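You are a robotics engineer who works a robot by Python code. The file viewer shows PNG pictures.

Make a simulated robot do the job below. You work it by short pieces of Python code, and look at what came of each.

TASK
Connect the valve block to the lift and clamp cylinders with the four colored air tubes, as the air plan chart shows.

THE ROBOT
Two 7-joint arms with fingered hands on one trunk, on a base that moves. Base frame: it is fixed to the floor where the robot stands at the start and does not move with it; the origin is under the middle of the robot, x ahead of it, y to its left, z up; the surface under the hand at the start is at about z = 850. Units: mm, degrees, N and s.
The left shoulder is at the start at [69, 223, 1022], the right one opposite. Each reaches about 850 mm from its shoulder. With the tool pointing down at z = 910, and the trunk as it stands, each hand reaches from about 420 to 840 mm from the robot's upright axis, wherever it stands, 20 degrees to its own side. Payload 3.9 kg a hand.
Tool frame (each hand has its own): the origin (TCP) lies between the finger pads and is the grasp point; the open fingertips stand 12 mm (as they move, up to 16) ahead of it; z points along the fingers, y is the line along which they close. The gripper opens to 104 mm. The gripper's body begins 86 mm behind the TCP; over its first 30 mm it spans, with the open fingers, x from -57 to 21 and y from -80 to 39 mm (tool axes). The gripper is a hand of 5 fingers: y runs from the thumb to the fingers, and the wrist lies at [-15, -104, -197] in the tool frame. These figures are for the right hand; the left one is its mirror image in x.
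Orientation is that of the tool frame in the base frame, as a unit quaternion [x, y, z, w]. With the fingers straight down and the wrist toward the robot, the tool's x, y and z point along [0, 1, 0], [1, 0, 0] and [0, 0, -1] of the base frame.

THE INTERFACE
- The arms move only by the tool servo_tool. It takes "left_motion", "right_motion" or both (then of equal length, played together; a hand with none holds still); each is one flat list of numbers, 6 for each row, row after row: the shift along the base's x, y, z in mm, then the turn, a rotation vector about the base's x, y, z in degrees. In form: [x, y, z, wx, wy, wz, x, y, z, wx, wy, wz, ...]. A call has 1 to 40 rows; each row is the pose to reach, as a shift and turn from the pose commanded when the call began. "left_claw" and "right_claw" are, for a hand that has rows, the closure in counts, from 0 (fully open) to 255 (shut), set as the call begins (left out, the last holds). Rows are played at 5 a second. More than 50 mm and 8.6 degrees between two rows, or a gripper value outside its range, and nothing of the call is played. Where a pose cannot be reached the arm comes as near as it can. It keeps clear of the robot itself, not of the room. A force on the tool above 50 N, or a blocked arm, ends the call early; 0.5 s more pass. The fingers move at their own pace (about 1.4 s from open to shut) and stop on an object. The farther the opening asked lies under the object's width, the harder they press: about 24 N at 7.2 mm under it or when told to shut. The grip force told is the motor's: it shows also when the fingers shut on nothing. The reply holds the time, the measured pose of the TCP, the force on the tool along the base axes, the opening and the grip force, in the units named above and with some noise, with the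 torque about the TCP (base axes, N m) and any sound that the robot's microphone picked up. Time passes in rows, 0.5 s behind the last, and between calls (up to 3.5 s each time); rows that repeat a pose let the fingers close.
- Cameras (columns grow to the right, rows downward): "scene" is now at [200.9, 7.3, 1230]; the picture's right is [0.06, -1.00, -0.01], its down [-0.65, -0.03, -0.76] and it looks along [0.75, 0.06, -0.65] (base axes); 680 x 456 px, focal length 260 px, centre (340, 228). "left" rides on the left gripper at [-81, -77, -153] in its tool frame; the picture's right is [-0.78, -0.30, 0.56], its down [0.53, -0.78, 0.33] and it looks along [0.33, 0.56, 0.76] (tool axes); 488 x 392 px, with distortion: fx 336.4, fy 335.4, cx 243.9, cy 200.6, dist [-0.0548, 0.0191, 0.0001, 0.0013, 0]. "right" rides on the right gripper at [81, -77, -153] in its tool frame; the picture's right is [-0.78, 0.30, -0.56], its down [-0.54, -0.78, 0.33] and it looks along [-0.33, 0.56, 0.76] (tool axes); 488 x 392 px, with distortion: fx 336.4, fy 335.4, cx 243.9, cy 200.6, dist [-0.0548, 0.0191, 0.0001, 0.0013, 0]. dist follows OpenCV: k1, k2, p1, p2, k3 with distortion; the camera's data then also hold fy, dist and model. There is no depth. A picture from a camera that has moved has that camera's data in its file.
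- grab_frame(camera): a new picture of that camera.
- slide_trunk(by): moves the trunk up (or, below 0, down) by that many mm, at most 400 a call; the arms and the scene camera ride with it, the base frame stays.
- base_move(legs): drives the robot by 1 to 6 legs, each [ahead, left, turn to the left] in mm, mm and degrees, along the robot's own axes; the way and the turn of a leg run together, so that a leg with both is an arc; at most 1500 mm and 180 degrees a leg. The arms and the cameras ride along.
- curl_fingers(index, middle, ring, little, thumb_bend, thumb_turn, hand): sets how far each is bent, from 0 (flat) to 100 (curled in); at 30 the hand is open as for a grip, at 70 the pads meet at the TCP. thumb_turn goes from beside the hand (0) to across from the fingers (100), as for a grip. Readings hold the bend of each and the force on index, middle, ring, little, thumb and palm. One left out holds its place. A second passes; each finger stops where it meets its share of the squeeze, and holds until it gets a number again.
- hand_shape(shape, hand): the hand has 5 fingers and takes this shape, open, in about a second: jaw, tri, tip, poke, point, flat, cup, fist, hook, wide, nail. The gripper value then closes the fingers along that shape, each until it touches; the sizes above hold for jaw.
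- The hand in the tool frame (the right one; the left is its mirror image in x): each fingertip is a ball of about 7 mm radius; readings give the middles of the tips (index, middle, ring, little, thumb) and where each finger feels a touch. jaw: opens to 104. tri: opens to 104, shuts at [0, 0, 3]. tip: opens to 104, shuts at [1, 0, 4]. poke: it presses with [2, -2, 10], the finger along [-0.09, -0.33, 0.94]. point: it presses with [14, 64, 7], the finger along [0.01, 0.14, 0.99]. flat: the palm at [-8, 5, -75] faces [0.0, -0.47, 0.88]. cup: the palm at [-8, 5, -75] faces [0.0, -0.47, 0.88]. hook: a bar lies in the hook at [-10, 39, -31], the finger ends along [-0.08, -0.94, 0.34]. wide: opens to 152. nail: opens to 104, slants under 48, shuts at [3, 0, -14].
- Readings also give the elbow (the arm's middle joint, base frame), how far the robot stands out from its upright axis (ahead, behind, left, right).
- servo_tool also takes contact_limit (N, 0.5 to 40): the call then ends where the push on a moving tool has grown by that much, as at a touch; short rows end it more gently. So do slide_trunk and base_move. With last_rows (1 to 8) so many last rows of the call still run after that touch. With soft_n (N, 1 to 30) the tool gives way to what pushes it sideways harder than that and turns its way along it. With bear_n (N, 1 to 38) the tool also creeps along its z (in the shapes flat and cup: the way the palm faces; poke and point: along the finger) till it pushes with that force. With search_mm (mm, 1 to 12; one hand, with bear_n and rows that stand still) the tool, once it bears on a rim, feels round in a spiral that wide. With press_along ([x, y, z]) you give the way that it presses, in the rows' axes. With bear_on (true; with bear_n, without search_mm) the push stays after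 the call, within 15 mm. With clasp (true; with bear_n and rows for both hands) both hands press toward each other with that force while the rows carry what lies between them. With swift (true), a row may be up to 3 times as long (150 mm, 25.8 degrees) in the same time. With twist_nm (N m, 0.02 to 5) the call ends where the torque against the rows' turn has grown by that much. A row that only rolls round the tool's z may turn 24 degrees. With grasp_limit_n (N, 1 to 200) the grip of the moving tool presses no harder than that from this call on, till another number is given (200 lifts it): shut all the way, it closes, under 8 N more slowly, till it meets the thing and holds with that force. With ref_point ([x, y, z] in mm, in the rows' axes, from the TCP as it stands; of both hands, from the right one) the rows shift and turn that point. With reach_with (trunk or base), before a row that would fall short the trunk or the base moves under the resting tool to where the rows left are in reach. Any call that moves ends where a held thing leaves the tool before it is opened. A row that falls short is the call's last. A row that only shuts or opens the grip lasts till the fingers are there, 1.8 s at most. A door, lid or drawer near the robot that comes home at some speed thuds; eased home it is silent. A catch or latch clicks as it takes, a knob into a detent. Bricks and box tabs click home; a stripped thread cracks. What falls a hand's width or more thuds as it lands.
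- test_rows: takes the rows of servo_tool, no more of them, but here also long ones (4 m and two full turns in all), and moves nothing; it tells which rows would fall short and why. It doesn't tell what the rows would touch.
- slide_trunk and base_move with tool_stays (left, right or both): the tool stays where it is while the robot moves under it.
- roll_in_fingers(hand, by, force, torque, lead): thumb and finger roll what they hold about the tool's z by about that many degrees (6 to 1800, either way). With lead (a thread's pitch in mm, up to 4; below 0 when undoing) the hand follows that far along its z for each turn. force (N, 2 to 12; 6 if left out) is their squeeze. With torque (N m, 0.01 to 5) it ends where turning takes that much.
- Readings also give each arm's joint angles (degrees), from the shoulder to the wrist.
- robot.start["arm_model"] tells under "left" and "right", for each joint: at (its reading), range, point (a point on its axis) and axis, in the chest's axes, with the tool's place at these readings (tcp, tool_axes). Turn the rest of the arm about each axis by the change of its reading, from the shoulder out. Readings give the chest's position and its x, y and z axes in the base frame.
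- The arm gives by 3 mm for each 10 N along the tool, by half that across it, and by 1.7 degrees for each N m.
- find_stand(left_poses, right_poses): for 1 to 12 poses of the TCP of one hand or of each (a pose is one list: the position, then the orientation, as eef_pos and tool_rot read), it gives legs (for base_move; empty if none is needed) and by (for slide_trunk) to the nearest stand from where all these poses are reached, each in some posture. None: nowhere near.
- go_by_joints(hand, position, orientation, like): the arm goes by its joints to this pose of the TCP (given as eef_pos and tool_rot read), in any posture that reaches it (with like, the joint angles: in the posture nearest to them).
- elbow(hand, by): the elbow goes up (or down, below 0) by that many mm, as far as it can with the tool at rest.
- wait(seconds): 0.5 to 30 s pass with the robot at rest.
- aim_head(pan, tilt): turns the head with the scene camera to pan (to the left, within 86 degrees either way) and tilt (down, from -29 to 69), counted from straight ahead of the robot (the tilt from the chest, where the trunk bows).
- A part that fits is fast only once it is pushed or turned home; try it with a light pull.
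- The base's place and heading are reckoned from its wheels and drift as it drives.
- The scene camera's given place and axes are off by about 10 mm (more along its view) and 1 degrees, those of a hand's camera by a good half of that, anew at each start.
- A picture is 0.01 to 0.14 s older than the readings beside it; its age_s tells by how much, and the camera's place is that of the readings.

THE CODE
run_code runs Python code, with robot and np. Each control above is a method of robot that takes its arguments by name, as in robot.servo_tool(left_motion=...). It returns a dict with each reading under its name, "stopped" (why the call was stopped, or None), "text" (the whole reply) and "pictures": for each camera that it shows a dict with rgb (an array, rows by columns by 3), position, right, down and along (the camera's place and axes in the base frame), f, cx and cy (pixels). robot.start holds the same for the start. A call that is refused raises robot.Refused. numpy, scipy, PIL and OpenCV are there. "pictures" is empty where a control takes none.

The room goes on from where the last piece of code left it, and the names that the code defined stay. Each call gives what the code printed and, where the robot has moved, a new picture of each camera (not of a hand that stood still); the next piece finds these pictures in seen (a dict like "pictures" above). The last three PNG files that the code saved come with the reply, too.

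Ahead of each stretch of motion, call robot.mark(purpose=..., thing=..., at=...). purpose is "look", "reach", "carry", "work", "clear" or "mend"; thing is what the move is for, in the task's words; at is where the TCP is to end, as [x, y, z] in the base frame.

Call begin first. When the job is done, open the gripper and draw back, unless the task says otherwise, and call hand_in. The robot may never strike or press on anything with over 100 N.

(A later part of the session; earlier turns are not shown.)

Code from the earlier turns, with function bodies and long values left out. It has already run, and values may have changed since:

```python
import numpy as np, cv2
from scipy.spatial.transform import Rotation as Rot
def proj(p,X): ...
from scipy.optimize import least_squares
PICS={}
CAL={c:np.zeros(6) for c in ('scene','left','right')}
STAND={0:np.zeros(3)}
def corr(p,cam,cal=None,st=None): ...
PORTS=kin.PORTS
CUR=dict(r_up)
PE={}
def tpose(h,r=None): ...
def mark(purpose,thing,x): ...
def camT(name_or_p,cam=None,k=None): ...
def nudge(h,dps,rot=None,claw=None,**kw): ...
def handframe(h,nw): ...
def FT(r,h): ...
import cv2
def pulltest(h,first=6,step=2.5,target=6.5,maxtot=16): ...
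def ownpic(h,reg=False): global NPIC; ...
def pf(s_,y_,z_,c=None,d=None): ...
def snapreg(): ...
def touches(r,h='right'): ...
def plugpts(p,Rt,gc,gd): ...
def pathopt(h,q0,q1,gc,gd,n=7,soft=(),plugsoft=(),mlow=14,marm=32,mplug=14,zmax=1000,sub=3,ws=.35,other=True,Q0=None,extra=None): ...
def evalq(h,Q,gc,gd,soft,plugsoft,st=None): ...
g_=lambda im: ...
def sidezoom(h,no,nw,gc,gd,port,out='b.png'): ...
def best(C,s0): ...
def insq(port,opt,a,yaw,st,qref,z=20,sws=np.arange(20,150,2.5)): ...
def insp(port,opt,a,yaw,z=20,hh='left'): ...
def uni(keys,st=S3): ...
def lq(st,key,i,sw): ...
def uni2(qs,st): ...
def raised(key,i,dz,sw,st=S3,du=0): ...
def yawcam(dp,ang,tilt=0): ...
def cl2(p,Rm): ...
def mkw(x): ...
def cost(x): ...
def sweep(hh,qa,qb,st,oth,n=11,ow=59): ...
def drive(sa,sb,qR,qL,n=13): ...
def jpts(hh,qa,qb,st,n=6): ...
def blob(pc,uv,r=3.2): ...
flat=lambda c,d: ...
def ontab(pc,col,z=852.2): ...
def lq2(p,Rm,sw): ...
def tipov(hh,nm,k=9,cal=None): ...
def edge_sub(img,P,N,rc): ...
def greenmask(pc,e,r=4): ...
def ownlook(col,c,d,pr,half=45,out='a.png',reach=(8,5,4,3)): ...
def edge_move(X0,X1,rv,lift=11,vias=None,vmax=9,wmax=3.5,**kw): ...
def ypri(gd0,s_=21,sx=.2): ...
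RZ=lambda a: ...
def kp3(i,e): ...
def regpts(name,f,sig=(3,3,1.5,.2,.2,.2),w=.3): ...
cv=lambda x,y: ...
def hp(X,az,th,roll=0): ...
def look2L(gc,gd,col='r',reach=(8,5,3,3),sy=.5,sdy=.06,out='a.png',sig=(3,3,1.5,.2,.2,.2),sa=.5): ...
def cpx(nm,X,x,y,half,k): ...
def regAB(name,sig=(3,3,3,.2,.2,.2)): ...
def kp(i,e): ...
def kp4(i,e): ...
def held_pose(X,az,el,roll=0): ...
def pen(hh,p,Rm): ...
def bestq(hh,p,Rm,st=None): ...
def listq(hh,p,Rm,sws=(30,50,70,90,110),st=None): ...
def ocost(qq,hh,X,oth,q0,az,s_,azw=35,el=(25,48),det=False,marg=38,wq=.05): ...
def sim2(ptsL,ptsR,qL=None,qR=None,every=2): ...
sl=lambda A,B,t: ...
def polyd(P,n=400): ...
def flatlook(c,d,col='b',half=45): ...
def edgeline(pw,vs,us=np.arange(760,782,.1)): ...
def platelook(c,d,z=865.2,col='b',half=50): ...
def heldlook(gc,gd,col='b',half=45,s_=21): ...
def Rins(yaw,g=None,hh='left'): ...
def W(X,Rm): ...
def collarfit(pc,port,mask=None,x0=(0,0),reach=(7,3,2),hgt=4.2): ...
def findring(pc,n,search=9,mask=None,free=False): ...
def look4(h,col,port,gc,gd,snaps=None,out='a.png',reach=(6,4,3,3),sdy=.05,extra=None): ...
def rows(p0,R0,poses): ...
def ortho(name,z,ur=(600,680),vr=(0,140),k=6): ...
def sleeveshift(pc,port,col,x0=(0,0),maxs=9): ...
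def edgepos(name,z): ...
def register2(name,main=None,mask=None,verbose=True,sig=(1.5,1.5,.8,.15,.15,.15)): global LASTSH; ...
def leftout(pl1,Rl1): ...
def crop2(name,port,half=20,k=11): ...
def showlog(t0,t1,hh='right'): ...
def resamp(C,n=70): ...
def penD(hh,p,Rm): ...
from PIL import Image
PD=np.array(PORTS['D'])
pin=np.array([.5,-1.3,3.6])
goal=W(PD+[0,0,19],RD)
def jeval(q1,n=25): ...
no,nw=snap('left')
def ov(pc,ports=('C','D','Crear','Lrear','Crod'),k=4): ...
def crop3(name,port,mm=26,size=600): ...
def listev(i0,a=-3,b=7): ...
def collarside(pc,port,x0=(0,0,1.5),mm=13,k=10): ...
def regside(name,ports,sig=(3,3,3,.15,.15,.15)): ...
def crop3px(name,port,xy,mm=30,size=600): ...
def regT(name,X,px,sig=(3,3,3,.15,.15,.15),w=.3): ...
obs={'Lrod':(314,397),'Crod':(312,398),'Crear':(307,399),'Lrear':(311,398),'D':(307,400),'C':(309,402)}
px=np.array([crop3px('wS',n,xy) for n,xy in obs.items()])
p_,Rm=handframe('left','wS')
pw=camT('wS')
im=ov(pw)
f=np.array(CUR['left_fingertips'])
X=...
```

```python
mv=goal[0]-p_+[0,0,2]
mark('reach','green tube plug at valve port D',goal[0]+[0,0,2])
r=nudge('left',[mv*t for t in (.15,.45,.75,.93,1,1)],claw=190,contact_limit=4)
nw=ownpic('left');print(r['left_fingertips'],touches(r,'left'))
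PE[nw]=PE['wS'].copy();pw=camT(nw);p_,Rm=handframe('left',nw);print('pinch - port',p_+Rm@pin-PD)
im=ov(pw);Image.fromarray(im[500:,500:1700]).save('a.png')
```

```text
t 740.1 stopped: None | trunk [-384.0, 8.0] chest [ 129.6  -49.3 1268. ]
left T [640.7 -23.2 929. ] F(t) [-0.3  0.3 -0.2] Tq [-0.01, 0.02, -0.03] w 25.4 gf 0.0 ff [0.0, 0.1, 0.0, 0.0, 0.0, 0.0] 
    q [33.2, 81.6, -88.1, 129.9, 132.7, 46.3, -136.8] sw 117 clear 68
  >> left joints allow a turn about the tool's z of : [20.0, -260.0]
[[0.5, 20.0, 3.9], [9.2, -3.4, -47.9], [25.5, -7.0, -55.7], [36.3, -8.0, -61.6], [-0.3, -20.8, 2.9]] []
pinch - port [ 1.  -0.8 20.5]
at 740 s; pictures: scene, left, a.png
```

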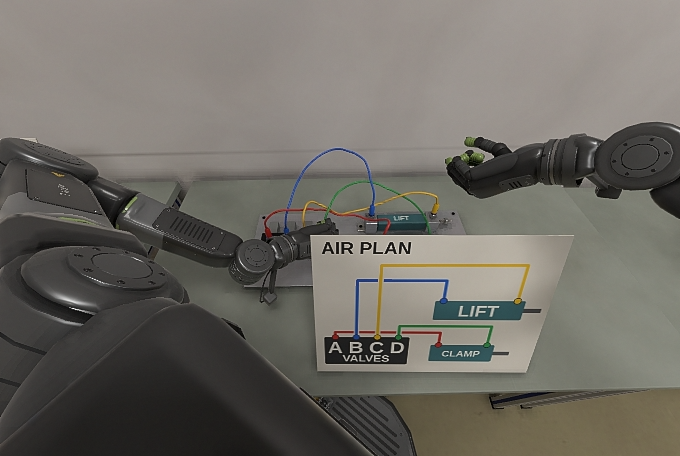

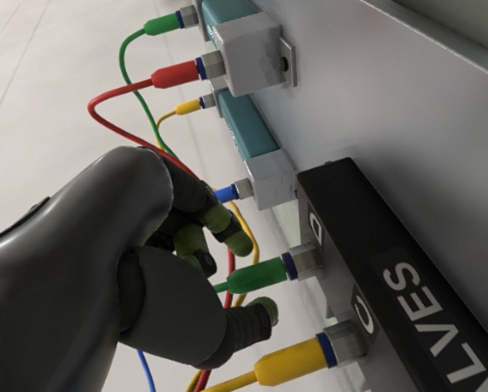

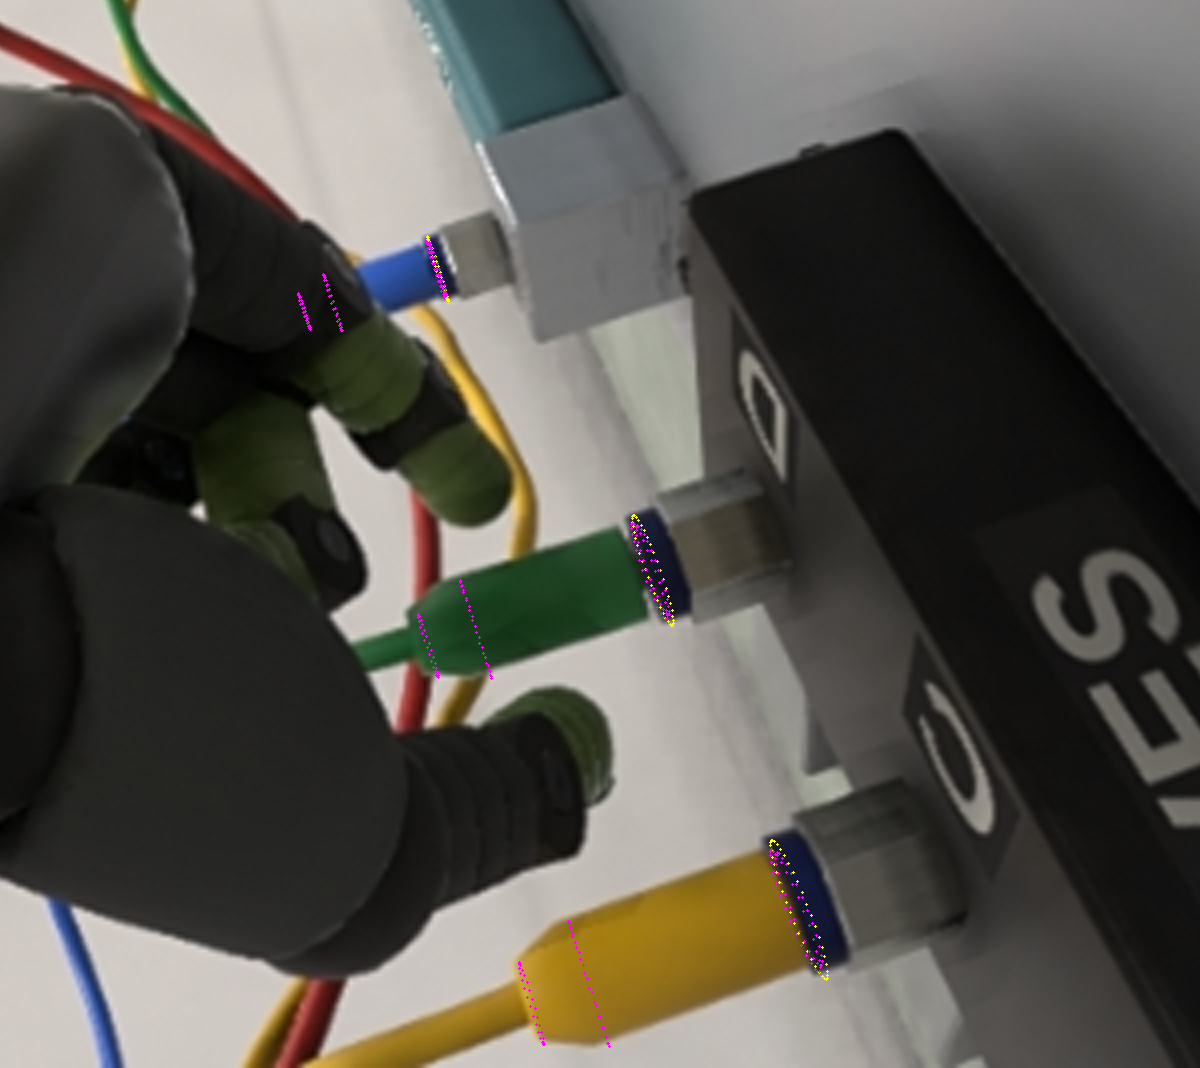

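```python
r=nudge('left',[[-.7,.6,0]]*6,claw=255,grasp_limit_n=7)
print(r['left_fingertips'],touches(r,'left'),FT(r,'left'))
nw=ownpic('left');PE[nw]=PE['wS'].copy();im=ov(camT(nw));Image.fromarray(im[700:,600:1600]).save('a.png')
```

```text
t 742.5 stopped: None | trunk [-384.0, 8.0] chest [ 129.8  -49.  1268. ]
left T [640.1 -21.2 928.5] F(t) [0.1 1.2 0.6] Tq [0.03, 0.03, 0.03] w 10.2 gf 7.1 ff [5.7, 0.0, 0.1, 0.0, 7.2, 0.1] 
    q [33.0, 81.8, -88.2, 130.0, 132.4, 46.4, -136.5] sw 117 clear 69
  >> left_mean force : [0.06, 1.5, 0.08]
  >> left_touch : [[-0.1, 6.8, 4.1], None, None, None, [-0.5, -5.9, 2.1]]
  >> right_mean force : [-0.14, -0.14, -0.05]
  >> left joints allow a turn about the tool's z of : [20.0, -260.0]
[[-0.6, 11.9, 2.4], [7.9, -3.3, -58.6], [25.7, -4.8, -64.3], [37.1, -5.9, -69.5], [0.4, -11.7, 2.9]] [[[-0.1, 6.8, 4.1], None, None, None, [-0.5, -5.9, 2.1]]] [0.7 1.3 0.1]
at 743 s; pictures: scene, left, a.png
```

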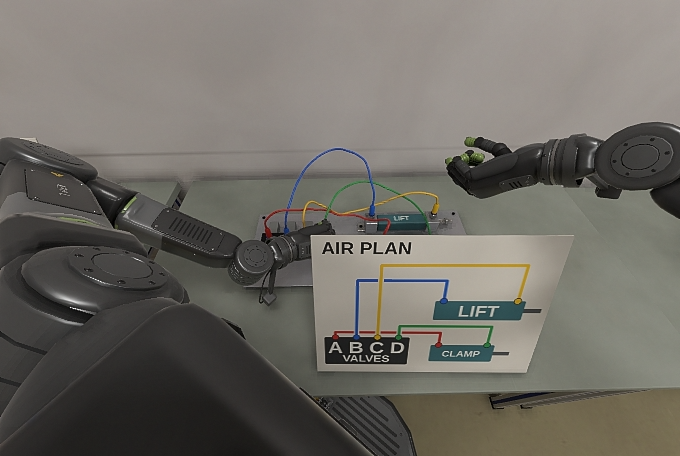

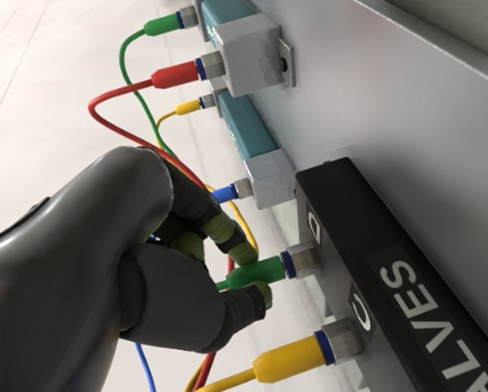

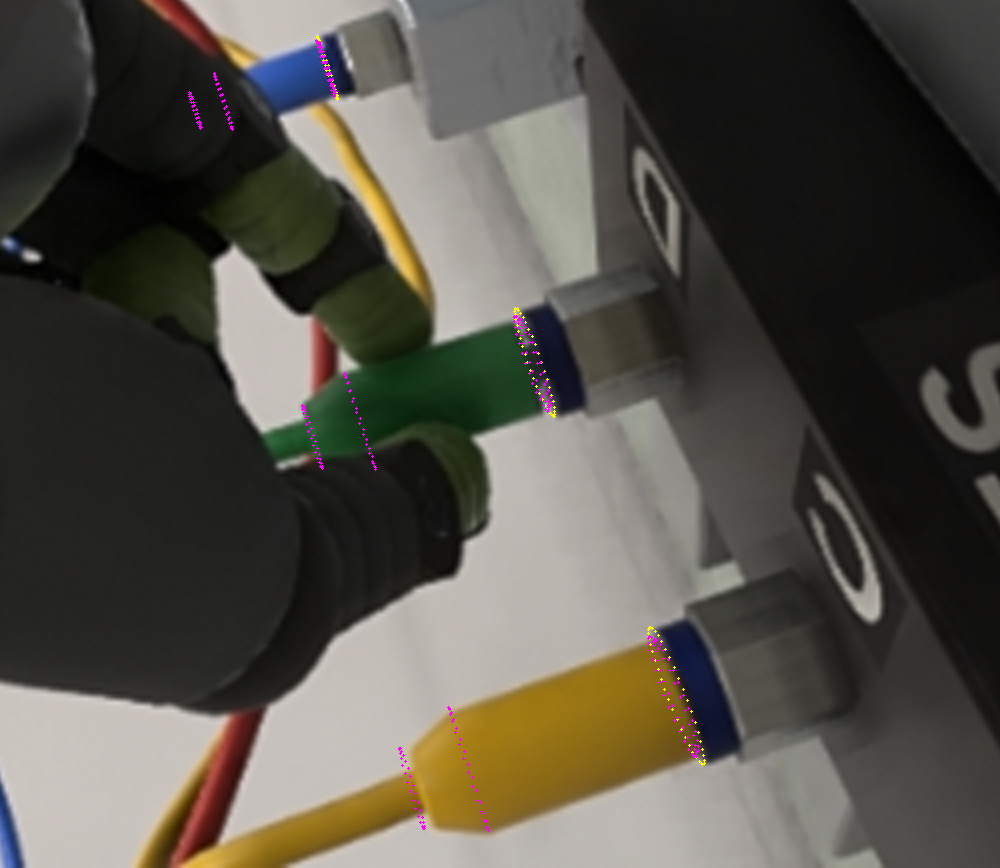

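```python
def gapview(port,name=None,mm=20):
    n=name or ownpic('left');PE[n]=PE['wS'].copy();return crop3(n,port,mm,500)
before=gapview('D',nw)
mark('work','green tube plug at valve port D (press home)',tpose('left')[0]-[0,0,2])
r=nudge('left',[[0,-.5,z] for z in (0,-1,-3,-5,-7,-9,-11,-12,-12)],grasp_limit_n=200)
print(r['left_fingertips'],touches(r,'left'),FT(r,'left'),r.get('heard'))
mid_=gapview('D');Image.fromarray(np.hstack([before,mid_])).save('a.png')
```

```text
t 744.5 stopped: None | trunk [-384.0, 8.0] chest [ 128.6  -49.4 1268.1]
left T [637.8 -23.5 923.3] F(t) [-2.9  2.6 15. ] Tq [-0.03, -0.05, 0.02] w 8.3 gf 23.9 ff [19.8, 0.0, 0.1, 0.0, 24.4, 0.1] 
    q [32.1, 80.7, -88.4, 128.8, 130.1, 47.0, -135.2] sw 118 clear 69
  >> left_touch : [[0.6, 6.7, 3.7], None, None, None, [4.0, -4.5, 3.0]]
  >> left joints allow a turn about the tool's z of : [20.0, -260.0]
[[-1.0, 10.5, 3.1], [7.9, -2.1, -59.4], [25.0, -3.9, -65.8], [36.9, -6.4, -71.5], [4.8, -10.0, 2.2]] [[[0.6, 6.7, 3.7], None, None, None, [4.0, -4.5, 3.0]]] [-2.9  2.6 15. ] None
at 745 s; pictures: scene, left, a.png
```

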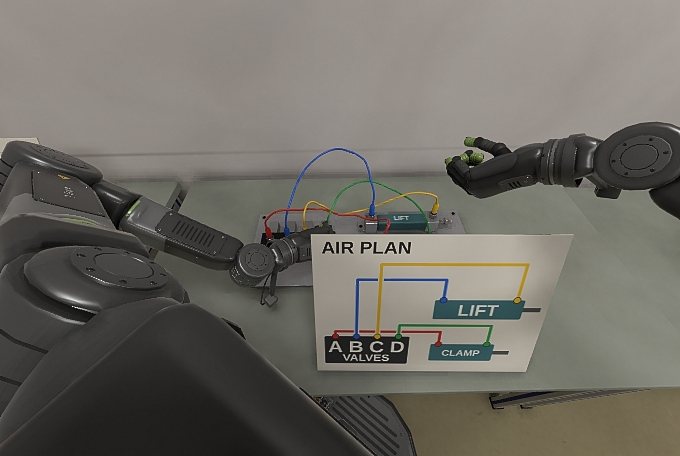

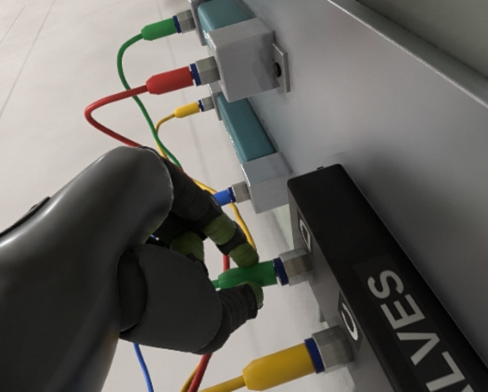

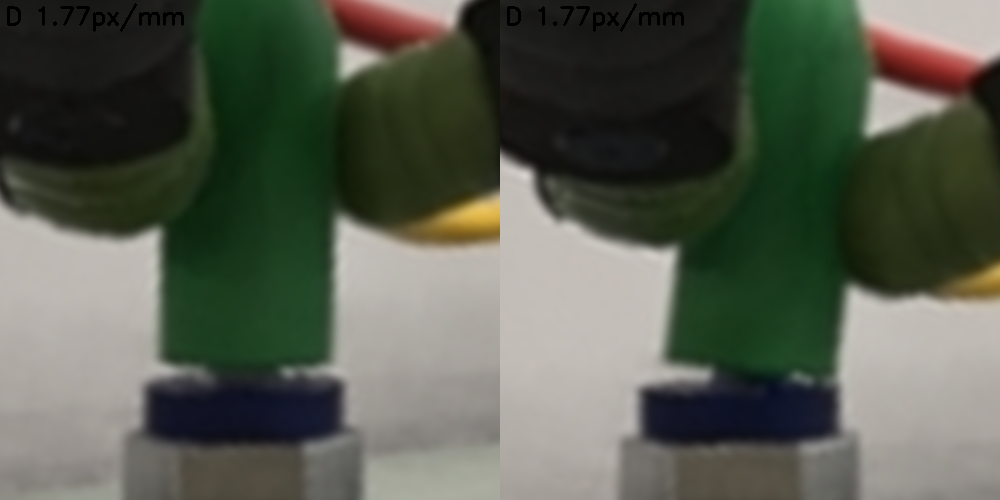

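```python
r=nudge('left',[[-.7,1,-1],[-1.2,2,-2.5],[-1.2,2.2,-4],[-1.2,2.2,-5.5],[-1.2,2.2,-6],[-1.2,2.2,-6]],contact_limit=9)
print(r['left_fingertips'],touches(r,'left'),FT(r,'left'),r.get('heard'))
mid2=gapview('D');Image.fromarray(np.hstack([before,mid_,mid2])).save('a.png')
```

```text
t 745.9 stopped: None | trunk [-384.0, 8.0] chest [ 128.3  -49.8 1268.2]
left T [635.9 -20.9 920.2] F(t) [-2.8 -0.5 16.8] Tq [-0.14, -0.1, 0.02] w 7.5 gf 23.9 ff [20.8, 0.0, 0.0, 0.0, 21.9, 0.1] 
    q [35.1, 80.5, -92.9, 128.1, 128.0, 48.0, -133.1] sw 119 clear 72
  >> left_touch : [[0.3, 7.0, 3.8], None, None, None, [7.8, -4.4, 3.9]]
  >> left joints allow a turn about the tool's z of : [20.0, -260.0]
[[-1.0, 10.7, 3.1], [7.9, -2.1, -59.4], [25.0, -3.9, -65.8], [36.9, -6.4, -71.5], [7.1, -9.6, 1.2]] [[[0.3, 7.0, 3.8], None, None, None, [7.8, -4.4, 3.9]]] [-2.8 -0.5 16.8] None
at 746 s; pictures: scene, left, a.png
```

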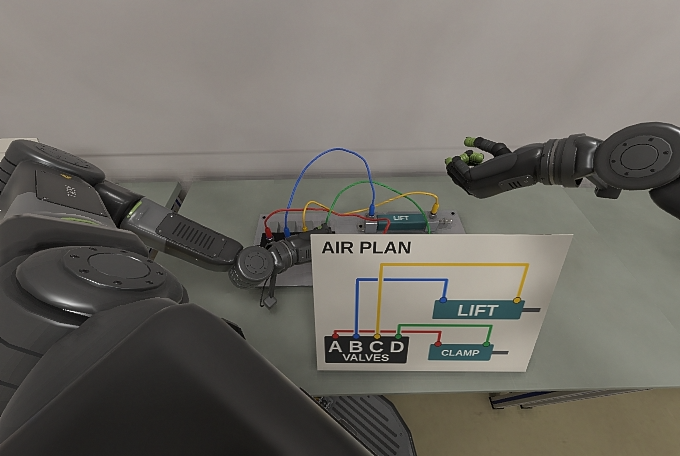

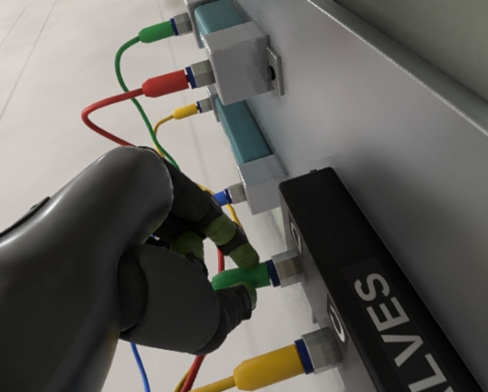

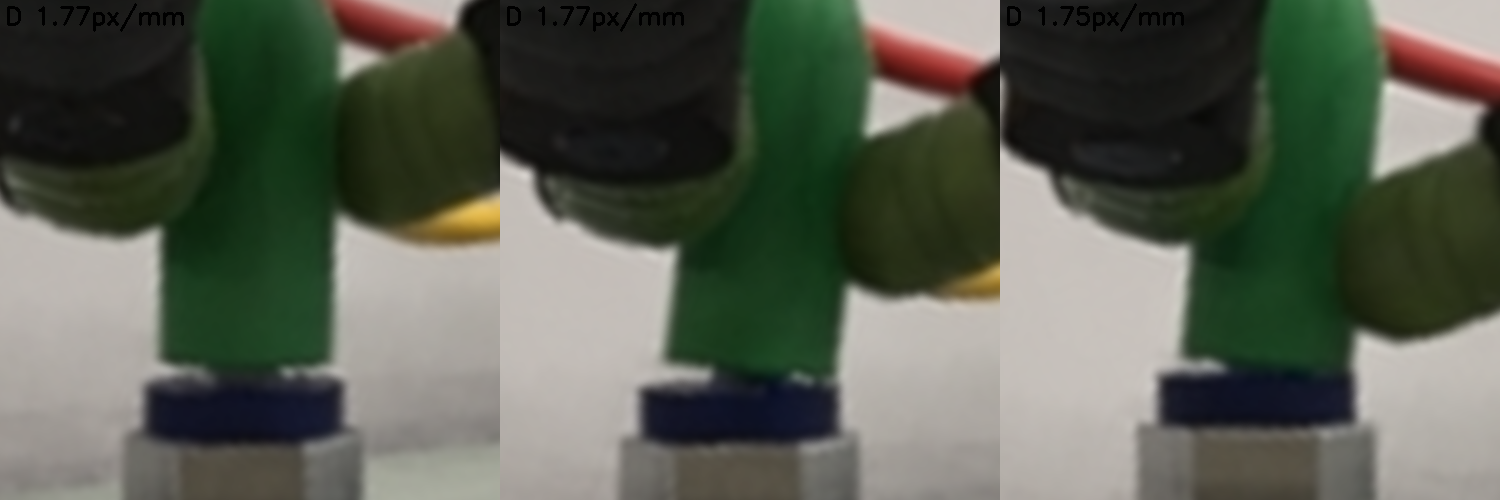

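```python
mark('work','green tube plug at valve port D (check pull)',tpose('left')[0]+[0,0,8])
r=nudge('left',[[.4,0,3],[1,-.3,7],[1.6,-.5,11],[2,-.6,13],[2,-.6,13]],grasp_limit_n=17)
print(r['left_fingertips'],touches(r,'left'),FT(r,'left'),r.get('heard'))
g1=gapview('D')
F=FT(r,'left')
if abs(F[0])<4 and abs(F[1])<4: r=pulltest('left',first=3,step=2,target=7.5,maxtot=13)
g2=gapview('D');Image.fromarray(np.hstack([before,g1,g2])).save('a.png')
```

```text
t 747.4 stopped: None | trunk [-384.0, 8.0] chest [ 129.1  -49.4 1268.2]
left T [635.7 -20.2 925. ] F(t) [-7.2  1.   1.1] Tq [-0.06, -0.02, -0.02] w 7.3 gf 16.5 ff [12.7, 0.0, 0.0, 0.1, 13.2, 0.1] 
    q [35.9, 81.4, -92.4, 129.4, 130.9, 46.8, -134.8] sw 119 clear 71
  >> left_touch : [[-2.9, 5.4, 7.9], None, None, None, [0.2, -3.0, 6.2]]
  >> left joints allow a turn about the tool's z of : [20.0, -260.0]
[[-6.8, 6.2, 2.4], [7.9, -2.1, -59.4], [25.0, -3.9, -65.8], [36.9, -6.4, -71.5], [-1.8, -4.4, 1.1]] [[[-2.9, 5.4, 7.9], None, None, None, [0.2, -3.0, 6.2]]] [-7.2  1.   1.1] None
at 747 s; pictures: scene, left, a.png
```

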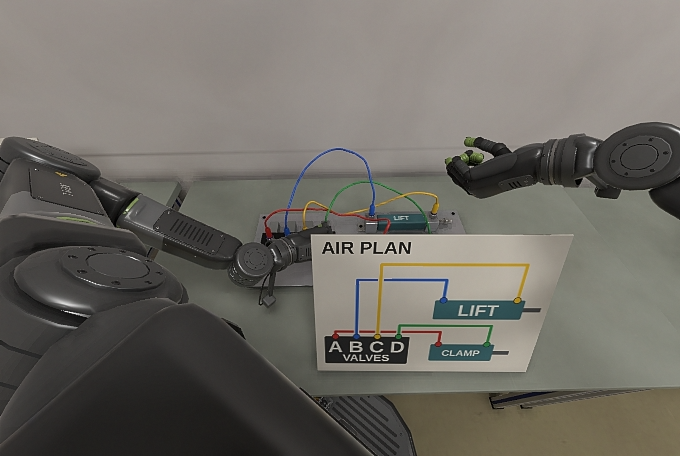

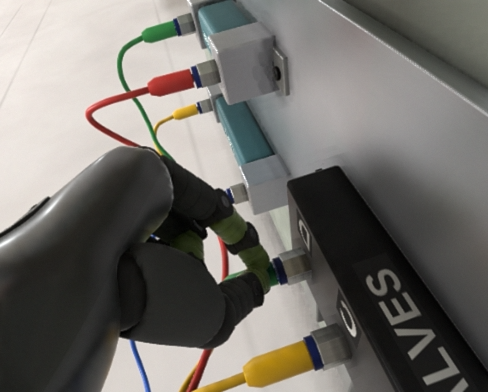

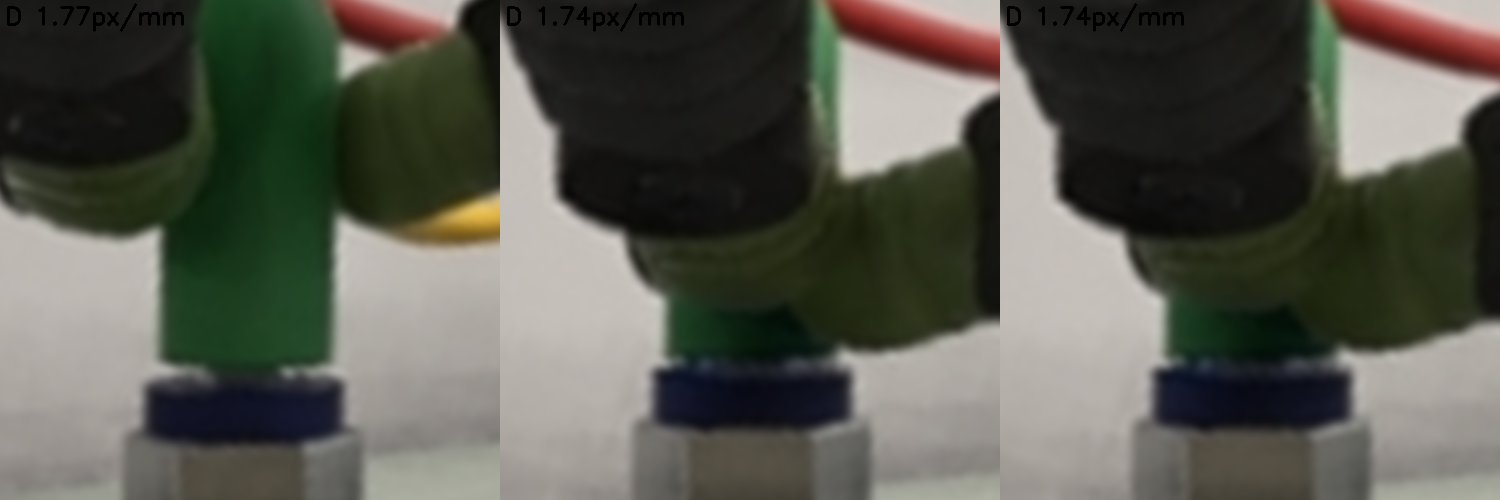

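```python
mark('mend','green tube plug at valve port D (centre the pinch again)',goal[0])
r=nudge('left',[[0,0,0],[0,-.4,1],[.2,-1.2,2.5],[.2,-1.2,2.5]],claw=200)
print(r['left_fingertips'],touches(r,'left'),FT(r,'left'),r.get('heard'))
nw=ownpic('left');PE[nw]=PE['wS'].copy();p_,Rm=handframe('left',nw);print('pinch - port',p_+Rm@pin-PD)
g1=gapview('D',nw);Image.fromarray(np.hstack([before,g1])).save('a.png');Image.fromarray(ov(camT(nw))[700:,600:1600]).save('b.png')
```

```text
t 749.8 stopped: None | trunk [-382.0, 9.0] chest [ 129.8  -48.9 1267.6]
left T [642.2 -19.6 927. ] F(t) [ 0.2 -0.6  0. ] Tq [-0.01, 0.0, -0.02] w 20.9 gf 0.1 ff [0.0, 0.1, 0.0, 0.1, 0.0, 0.0] 
    q [36.5, 81.9, -91.8, 129.4, 131.9, 45.8, -135.5] sw 118 clear 72
  >> left joints allow a turn about the tool's z of : [20.0, -260.0]
[[-0.1, 17.9, 3.9], [8.9, -4.1, -48.2], [24.3, -7.3, -54.6], [36.8, -8.1, -62.2], [-0.3, -19.7, 3.2]] [] [ 0.2 -0.6  0. ] None
pinch - port [ 1.2  1.7 17. ]
at 750 s; pictures: scene, left, a.png, b.png
```

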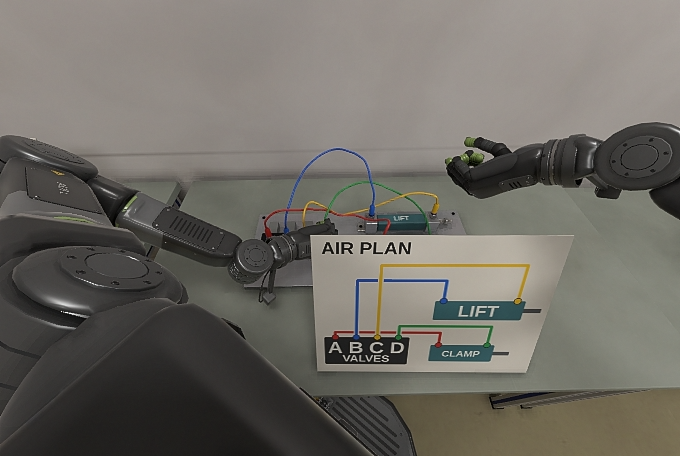

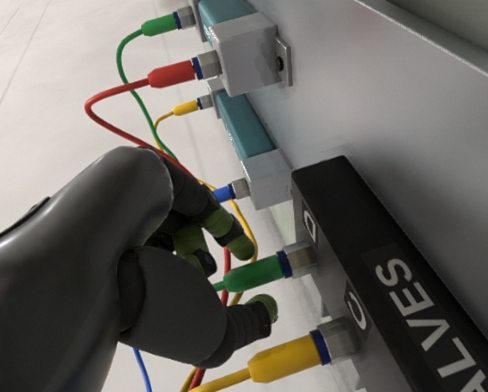

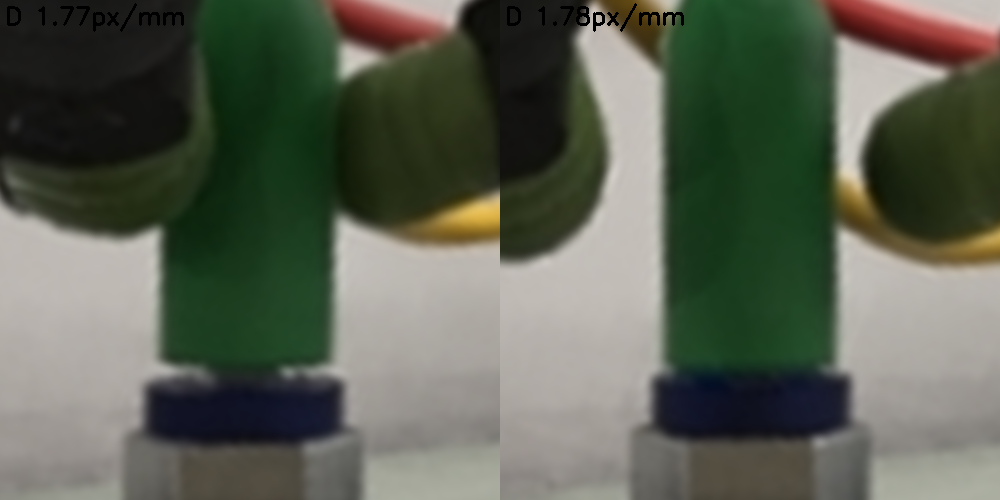

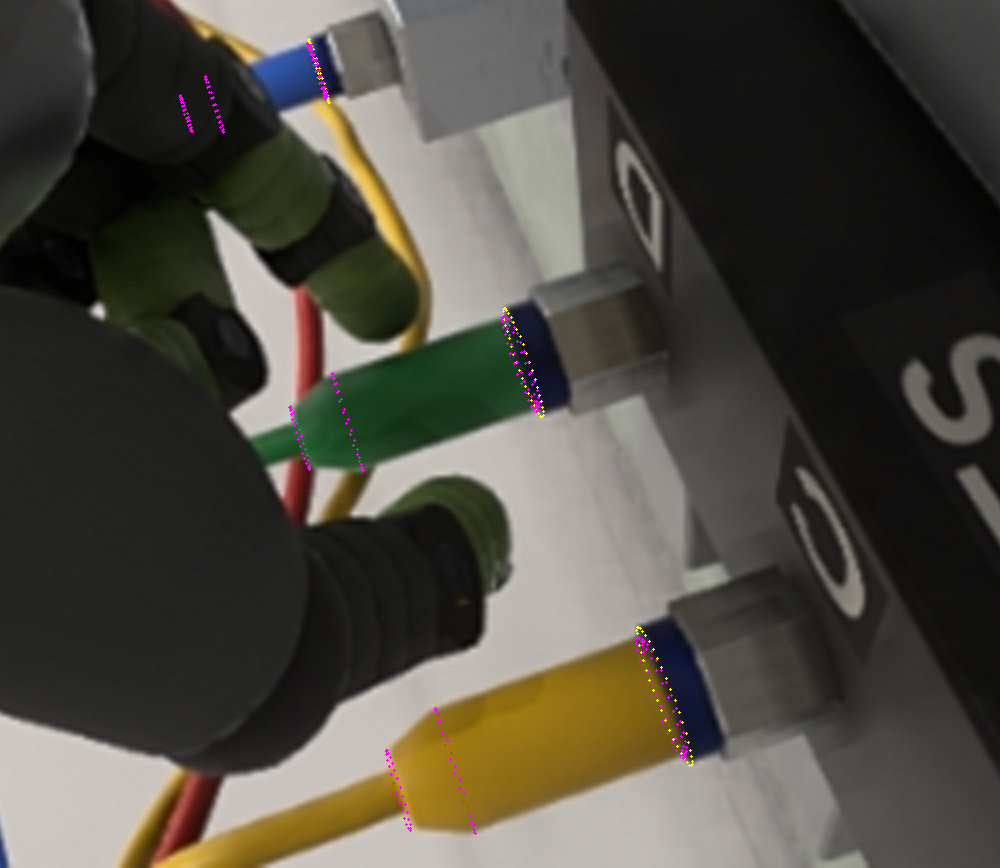

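```python
r=nudge('left',[[-.5,-1.3,0]]*5,claw=255,grasp_limit_n=7)
print(r['left_fingertips'],touches(r,'left'),FT(r,'left'))
t_=r['left_touch'];ok=t_[0] is not None and t_[4] is not None and 1.5<(t_[0][2]+t_[4][2])/2<4.8
if ok:
    mark('work','green tube plug at valve port D (check pull)',tpose('left')[0]+[0,0,2])
    r=nudge('left',[[0,0,1],[0,0,2.5],[0,0,4],[0,0,4]],grasp_limit_n=16);print(FT(r,'left'),touches(r,'left'))
    r=pulltest('left',first=2.5,step=2,target=7.5,maxtot=11)
g2=gapview('D');Image.fromarray(np.hstack([before,g1,g2])).save('a.png')
```

```text
t 751.3 stopped: None | trunk [-382.0, 9.0] chest [ 129.7  -49.2 1267.6]
left T [641.7 -22.5 926.7] F(t) [-0.9 -0.9  0. ] Tq [-0.02, 0.0, -0.04] w 8.8 gf 7.3 ff [7.6, 0.0, 0.0, 0.0, 6.6, 0.1] 
    q [36.5, 81.7, -91.8, 129.4, 132.1, 45.9, -135.7] sw 118 clear 70
  >> left_mean force : [0.11, -0.71, -0.11]
  >> left_touch : [[-0.9, 5.8, 3.5], None, None, None, [0.2, -7.9, 3.5]]
  >> right_mean force : [-0.06, -0.01, 0.01]
  >> left joints allow a turn about the tool's z of : [20.0, -260.0]
[[-1.8, 9.5, 4.3], [9.2, -3.6, -52.8], [24.6, -6.8, -61.1], [36.3, -7.6, -67.3], [0.5, -14.7, 2.8]] [[[-0.9, 5.8, 3.5], None, None, None, [0.2, -7.9, 3.5]]] [-0.2 -0.7 -0.1]
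t 752.4 stopped: None | trunk [-382.0, 9.0] chest [ 130.2  -48.9 1267.6]
left T [641.1 -23.1 929. ] F(t) [-1.3 -0.3 -6.2] Tq [-0.02, 0.06, -0.02] w 6.0 gf 16.3 ff [14.1, 0.0, 0.0, 0.0, 14.2, 0.0] 
    q [36.6, 81.9, -91.7, 129.9, 132.7, 45.9, -136.2] sw 118 clear 70
  >> left_touch : [[-2.3, 6.0, 6.1], None, None, None, [-1.7, -7.4, 3.5]]
  >> left joints allow a turn about the tool's z of : [20.0, -260.0]
[-1.3 -0.3 -6.2] [[[-2.3, 6.0, 6.1], None, None, None, [-1.7, -7.4, 3.5]]]
up 2.5 rose 0.9 F [-1.5 -0.2 -9.4] [-1.3, -0.8, -9.4] None [-2.7, 9.3, 4.0] [-2.7, -12.9, 3.7]
at 753 s; pictures: scene, left, a.png
```

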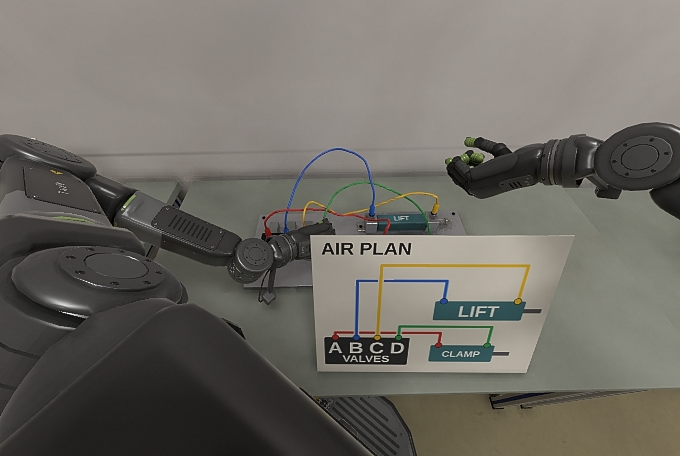

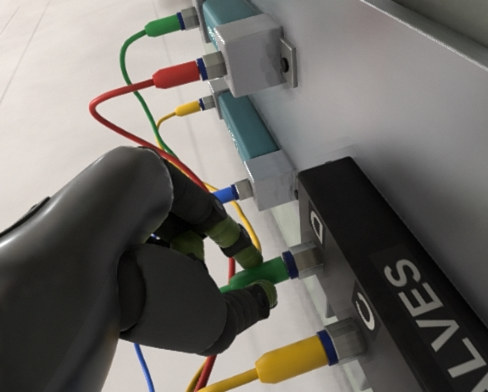

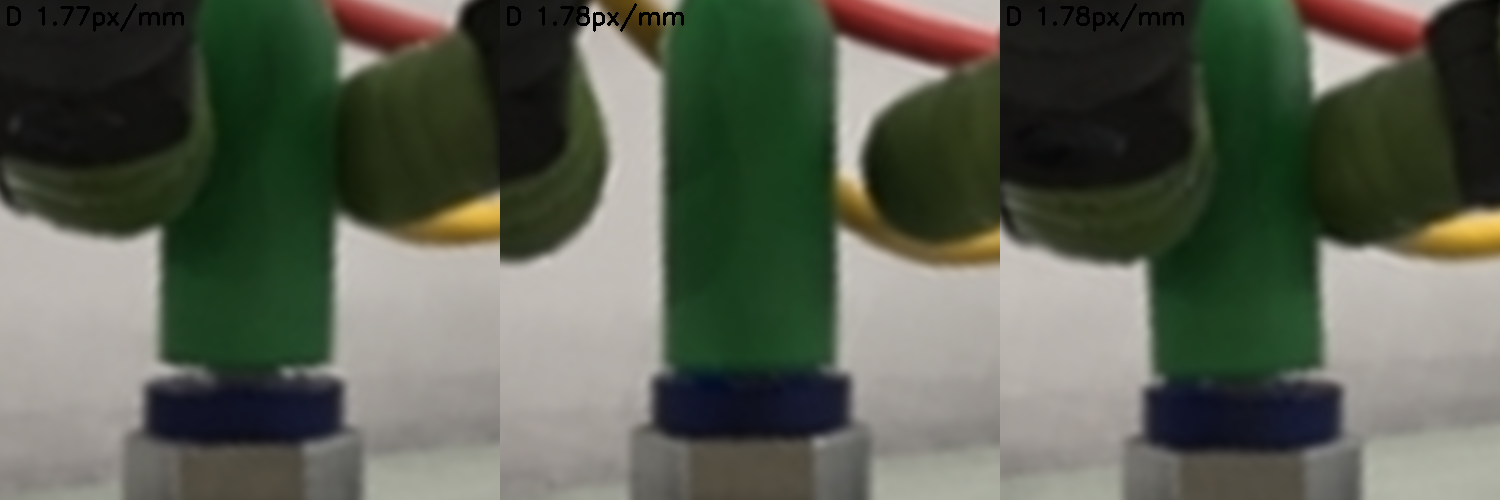

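```python
g3=gapview('D')
mark('clear','green tube plug at valve port D',tpose('left')[0]-[0,0,3])
r=nudge('left',[[0,0,-3],[0,0,-6],[0,0,-6.5],[0,0,-6.5]],claw=180)
print(FT(r,'left'),r.get('heard'))
g4=gapview('D');Image.fromarray(np.hstack([g1,g2,g3,g4])).save('a.png')
```

```text
t 754.2 stopped: None | trunk [-382.0, 9.0] chest [ 129.5  -48.9 1267.6]
left T [641.  -22.9 926.6] F(t) [-0.4  0.3 -0.1] Tq [-0.02, -0.02, -0.01] w 29.2 gf 0.1 ff [0.0, 0.1, 0.0, 0.0, 0.1, 0.0] 
    q [36.2, 81.4, -91.8, 129.4, 131.7, 46.3, -135.7] sw 118 clear 70
  >> left joints allow a turn about the tool's z of : [20.0, -260.0]
[-0.4  0.3 -0.1] None
at 754 s; pictures: scene, left, a.png
```

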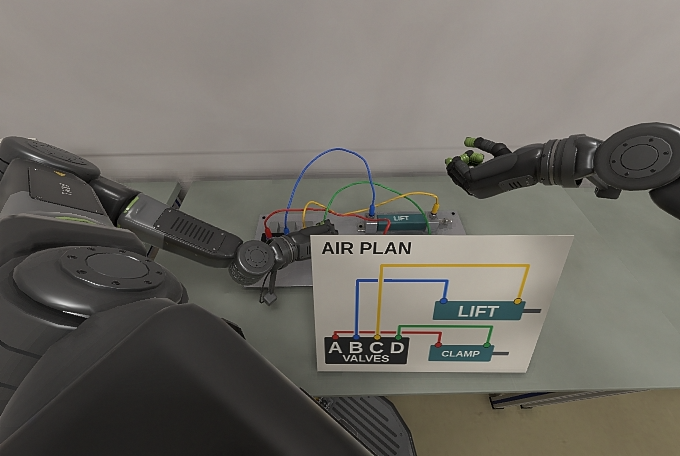

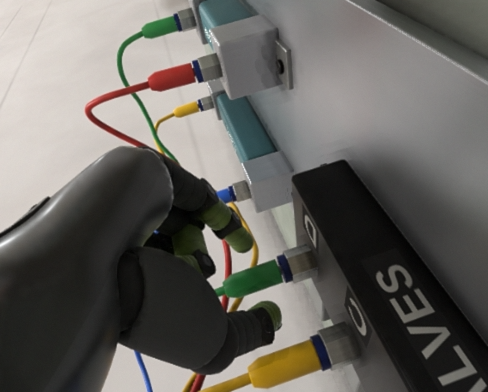

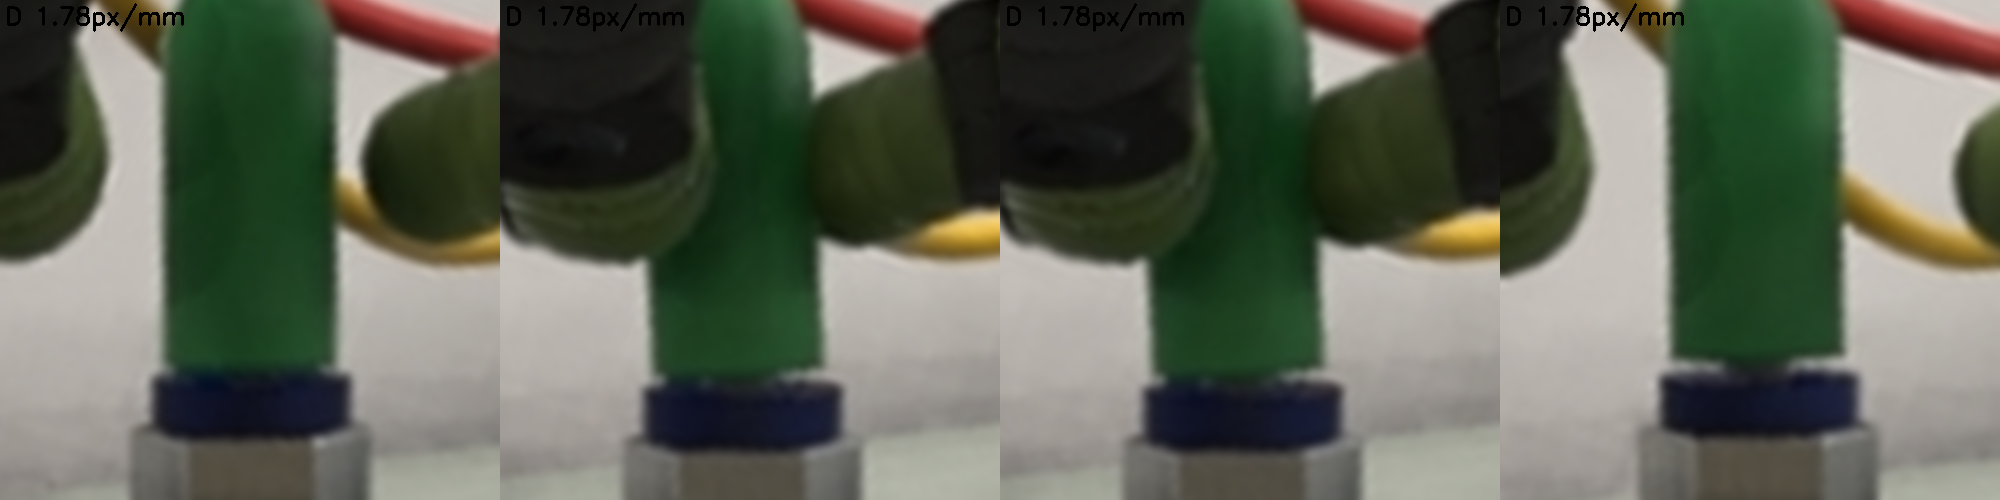

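```python
mark('work','green tube plug at valve port D (press flush)',goal[0])
r=nudge('left',[[.5,.2,2],[1,.4,4],[1,.4,4],[1,.4,4],[1,.4,4],[1,.4,4]],claw=255,grasp_limit_n=7)
print(r['left_fingertips'],touches(r,'left'),FT(r,'left'))
t_=r['left_touch'];ok=t_[0] is not None and t_[4] is not None and 1.5<(t_[0][2]+t_[4][2])/2<4.8
if ok:
    r=nudge('left',[[.1*-z,0,z] for z in (-1,-3,-5,-7,-8,-8,-8)],grasp_limit_n=200)
    print(r['left_fingertips'],touches(r,'left'),FT(r,'left'),r.get('heard'))
g5=gapview('D');Image.fromarray(np.hstack([g1,g4,g5])).save('a.png')
```

```text
t 755.9 stopped: None | trunk [-382.0, 9.0] chest [ 129.3  -49.4 1267.6]
left T [642.2 -21.8 930.5] F(t) [-1.  -2.7  0.5] Tq [0.02, 0.0, 0.0] w 6.1 gf 7.3 ff [8.1, 0.0, 0.1, 0.0, 5.5, 0.0] 
    q [36.4, 82.2, -91.5, 129.8, 131.9, 45.9, -135.6] sw 118 clear 71
  >> left_mean force : [-0.14, -1.78, 0.11]
  >> left_touch : [[-1.2, 5.3, 4.7], None, None, None, [-0.8, -8.6, 4.2]]
  >> right_mean force : [-0.04, 0.07, 0.11]
  >> left joints allow a turn about the tool's z of : [20.0, -260.0]
[[-0.4, 9.6, 5.1], [8.2, -3.9, -52.5], [25.0, -6.8, -61.2], [35.8, -8.2, -67.4], [-0.5, -14.4, 3.2]] [[[-1.2, 5.3, 4.7], None, None, None, [-0.8, -8.6, 4.2]]] [-0.8 -1.6  0.1]
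t 757.4 stopped: None | trunk [-382.0, 9.0] chest [ 127.4  -49.8 1267. ]
left T [641.2 -23.6 928.2] F(t) [-1.9 -0.  10.6] Tq [-0.07, -0.06, 0.01] w 4.8 gf 23.7 ff [23.5, 0.0, 0.0, 0.0, 23.4, 0.0] 
    q [36.0, 81.4, -91.6, 129.1, 131.0, 46.3, -135.1] sw 118 clear 69
  >> left_mean force : [-0.62, -2.47, 10.78]
  >> left_touch : [[0.2, 5.3, 4.9], None, None, None, [1.9, -8.1, 2.8]]
  >> right_mean force : [0.16, 0.13, -0.24]
  >> left joints allow a turn about the tool's z of : [20.0, -260.0]
[[-1.0, 8.9, 4.6], [8.0, -2.8, -58.2], [25.6, -4.8, -65.2], [36.8, -5.3, -70.7], [2.4, -12.0, 2.2]] [[[0.2, 5.3, 4.9], None, None, None, [1.9, -8.1, 2.8]]] [-1.6 -2.  10.8] None
at 757 s; pictures: scene, left, a.png
```

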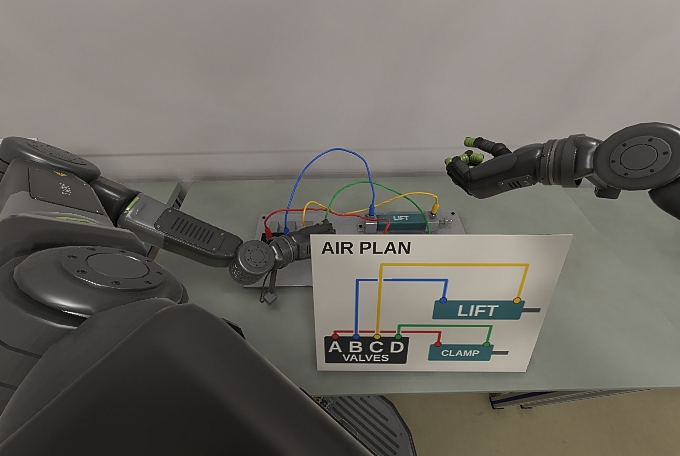

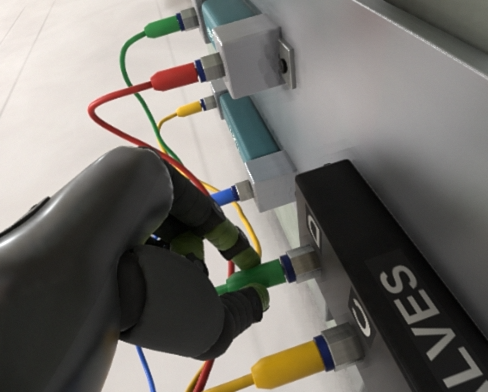

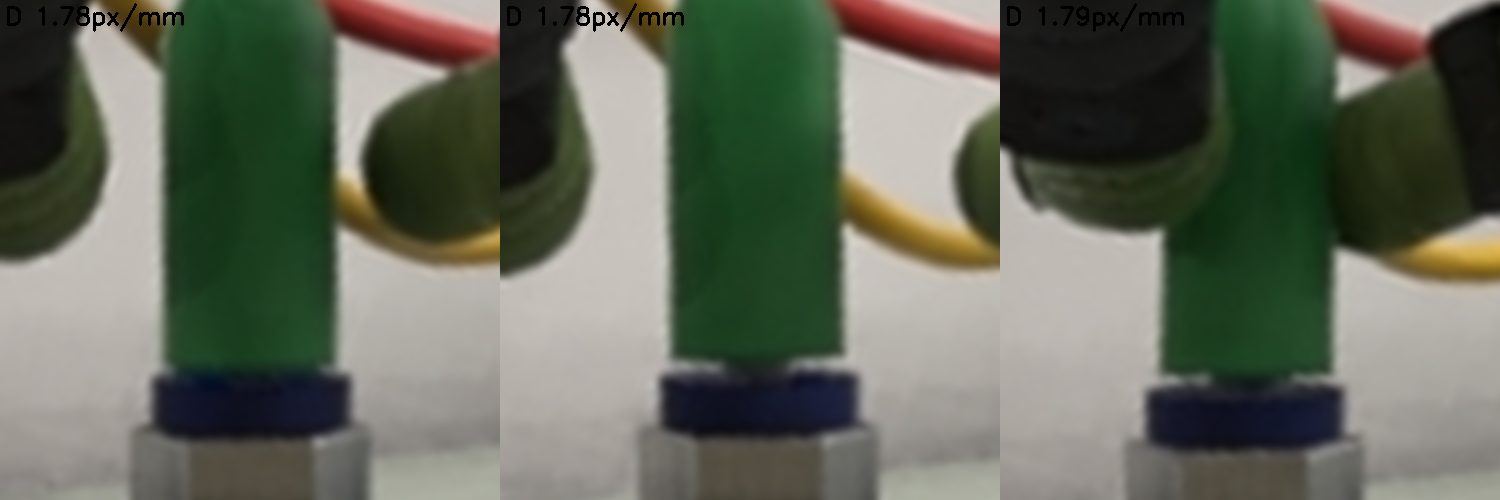

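```python
r=nudge('left',[[.12*-z,0,z] for z in (-2,-4,-6,-7,-7,-7,-7,-7)],contact_limit=12)
print(r['left_fingertips'],touches(r,'left'),FT(r,'left'),r.get('heard'))
g6=gapview('D');Image.fromarray(np.hstack([g1,g5,g6])).save('a.png')
```

```text
t 759.2 stopped: None | trunk [-382.0, 9.0] chest [ 127.3  -49.8 1267.9]
left T [640.3 -24.6 924.3] F(t) [-3.9  0.5 16.6] Tq [-0.12, -0.07, 0.04] w 4.8 gf 24.1 ff [22.7, 0.1, 0.1, 0.1, 23.8, 0.1] 
    q [35.5, 80.7, -91.7, 128.4, 129.9, 46.8, -134.5] sw 118 clear 69
  >> left_mean force : [-3.83, -2.01, 16.39]
  >> left_touch : [[-0.1, 4.8, 5.4], None, None, None, [5.3, -8.4, 3.0]]
  >> right_mean force : [0.16, 0.06, -0.35]
  >> left joints allow a turn about the tool's z of : [20.0, -260.0]
[[-1.0, 8.9, 4.6], [8.0, -2.8, -58.2], [25.0, -3.6, -65.6], [36.8, -5.3, -70.7], [4.8, -12.1, 2.3]] [[[-0.1, 4.8, 5.4], None, None, None, [5.3, -8.4, 3.0]]] [-4.3 -0.3 16.4] None
at 759 s; pictures: scene, left, a.png
```

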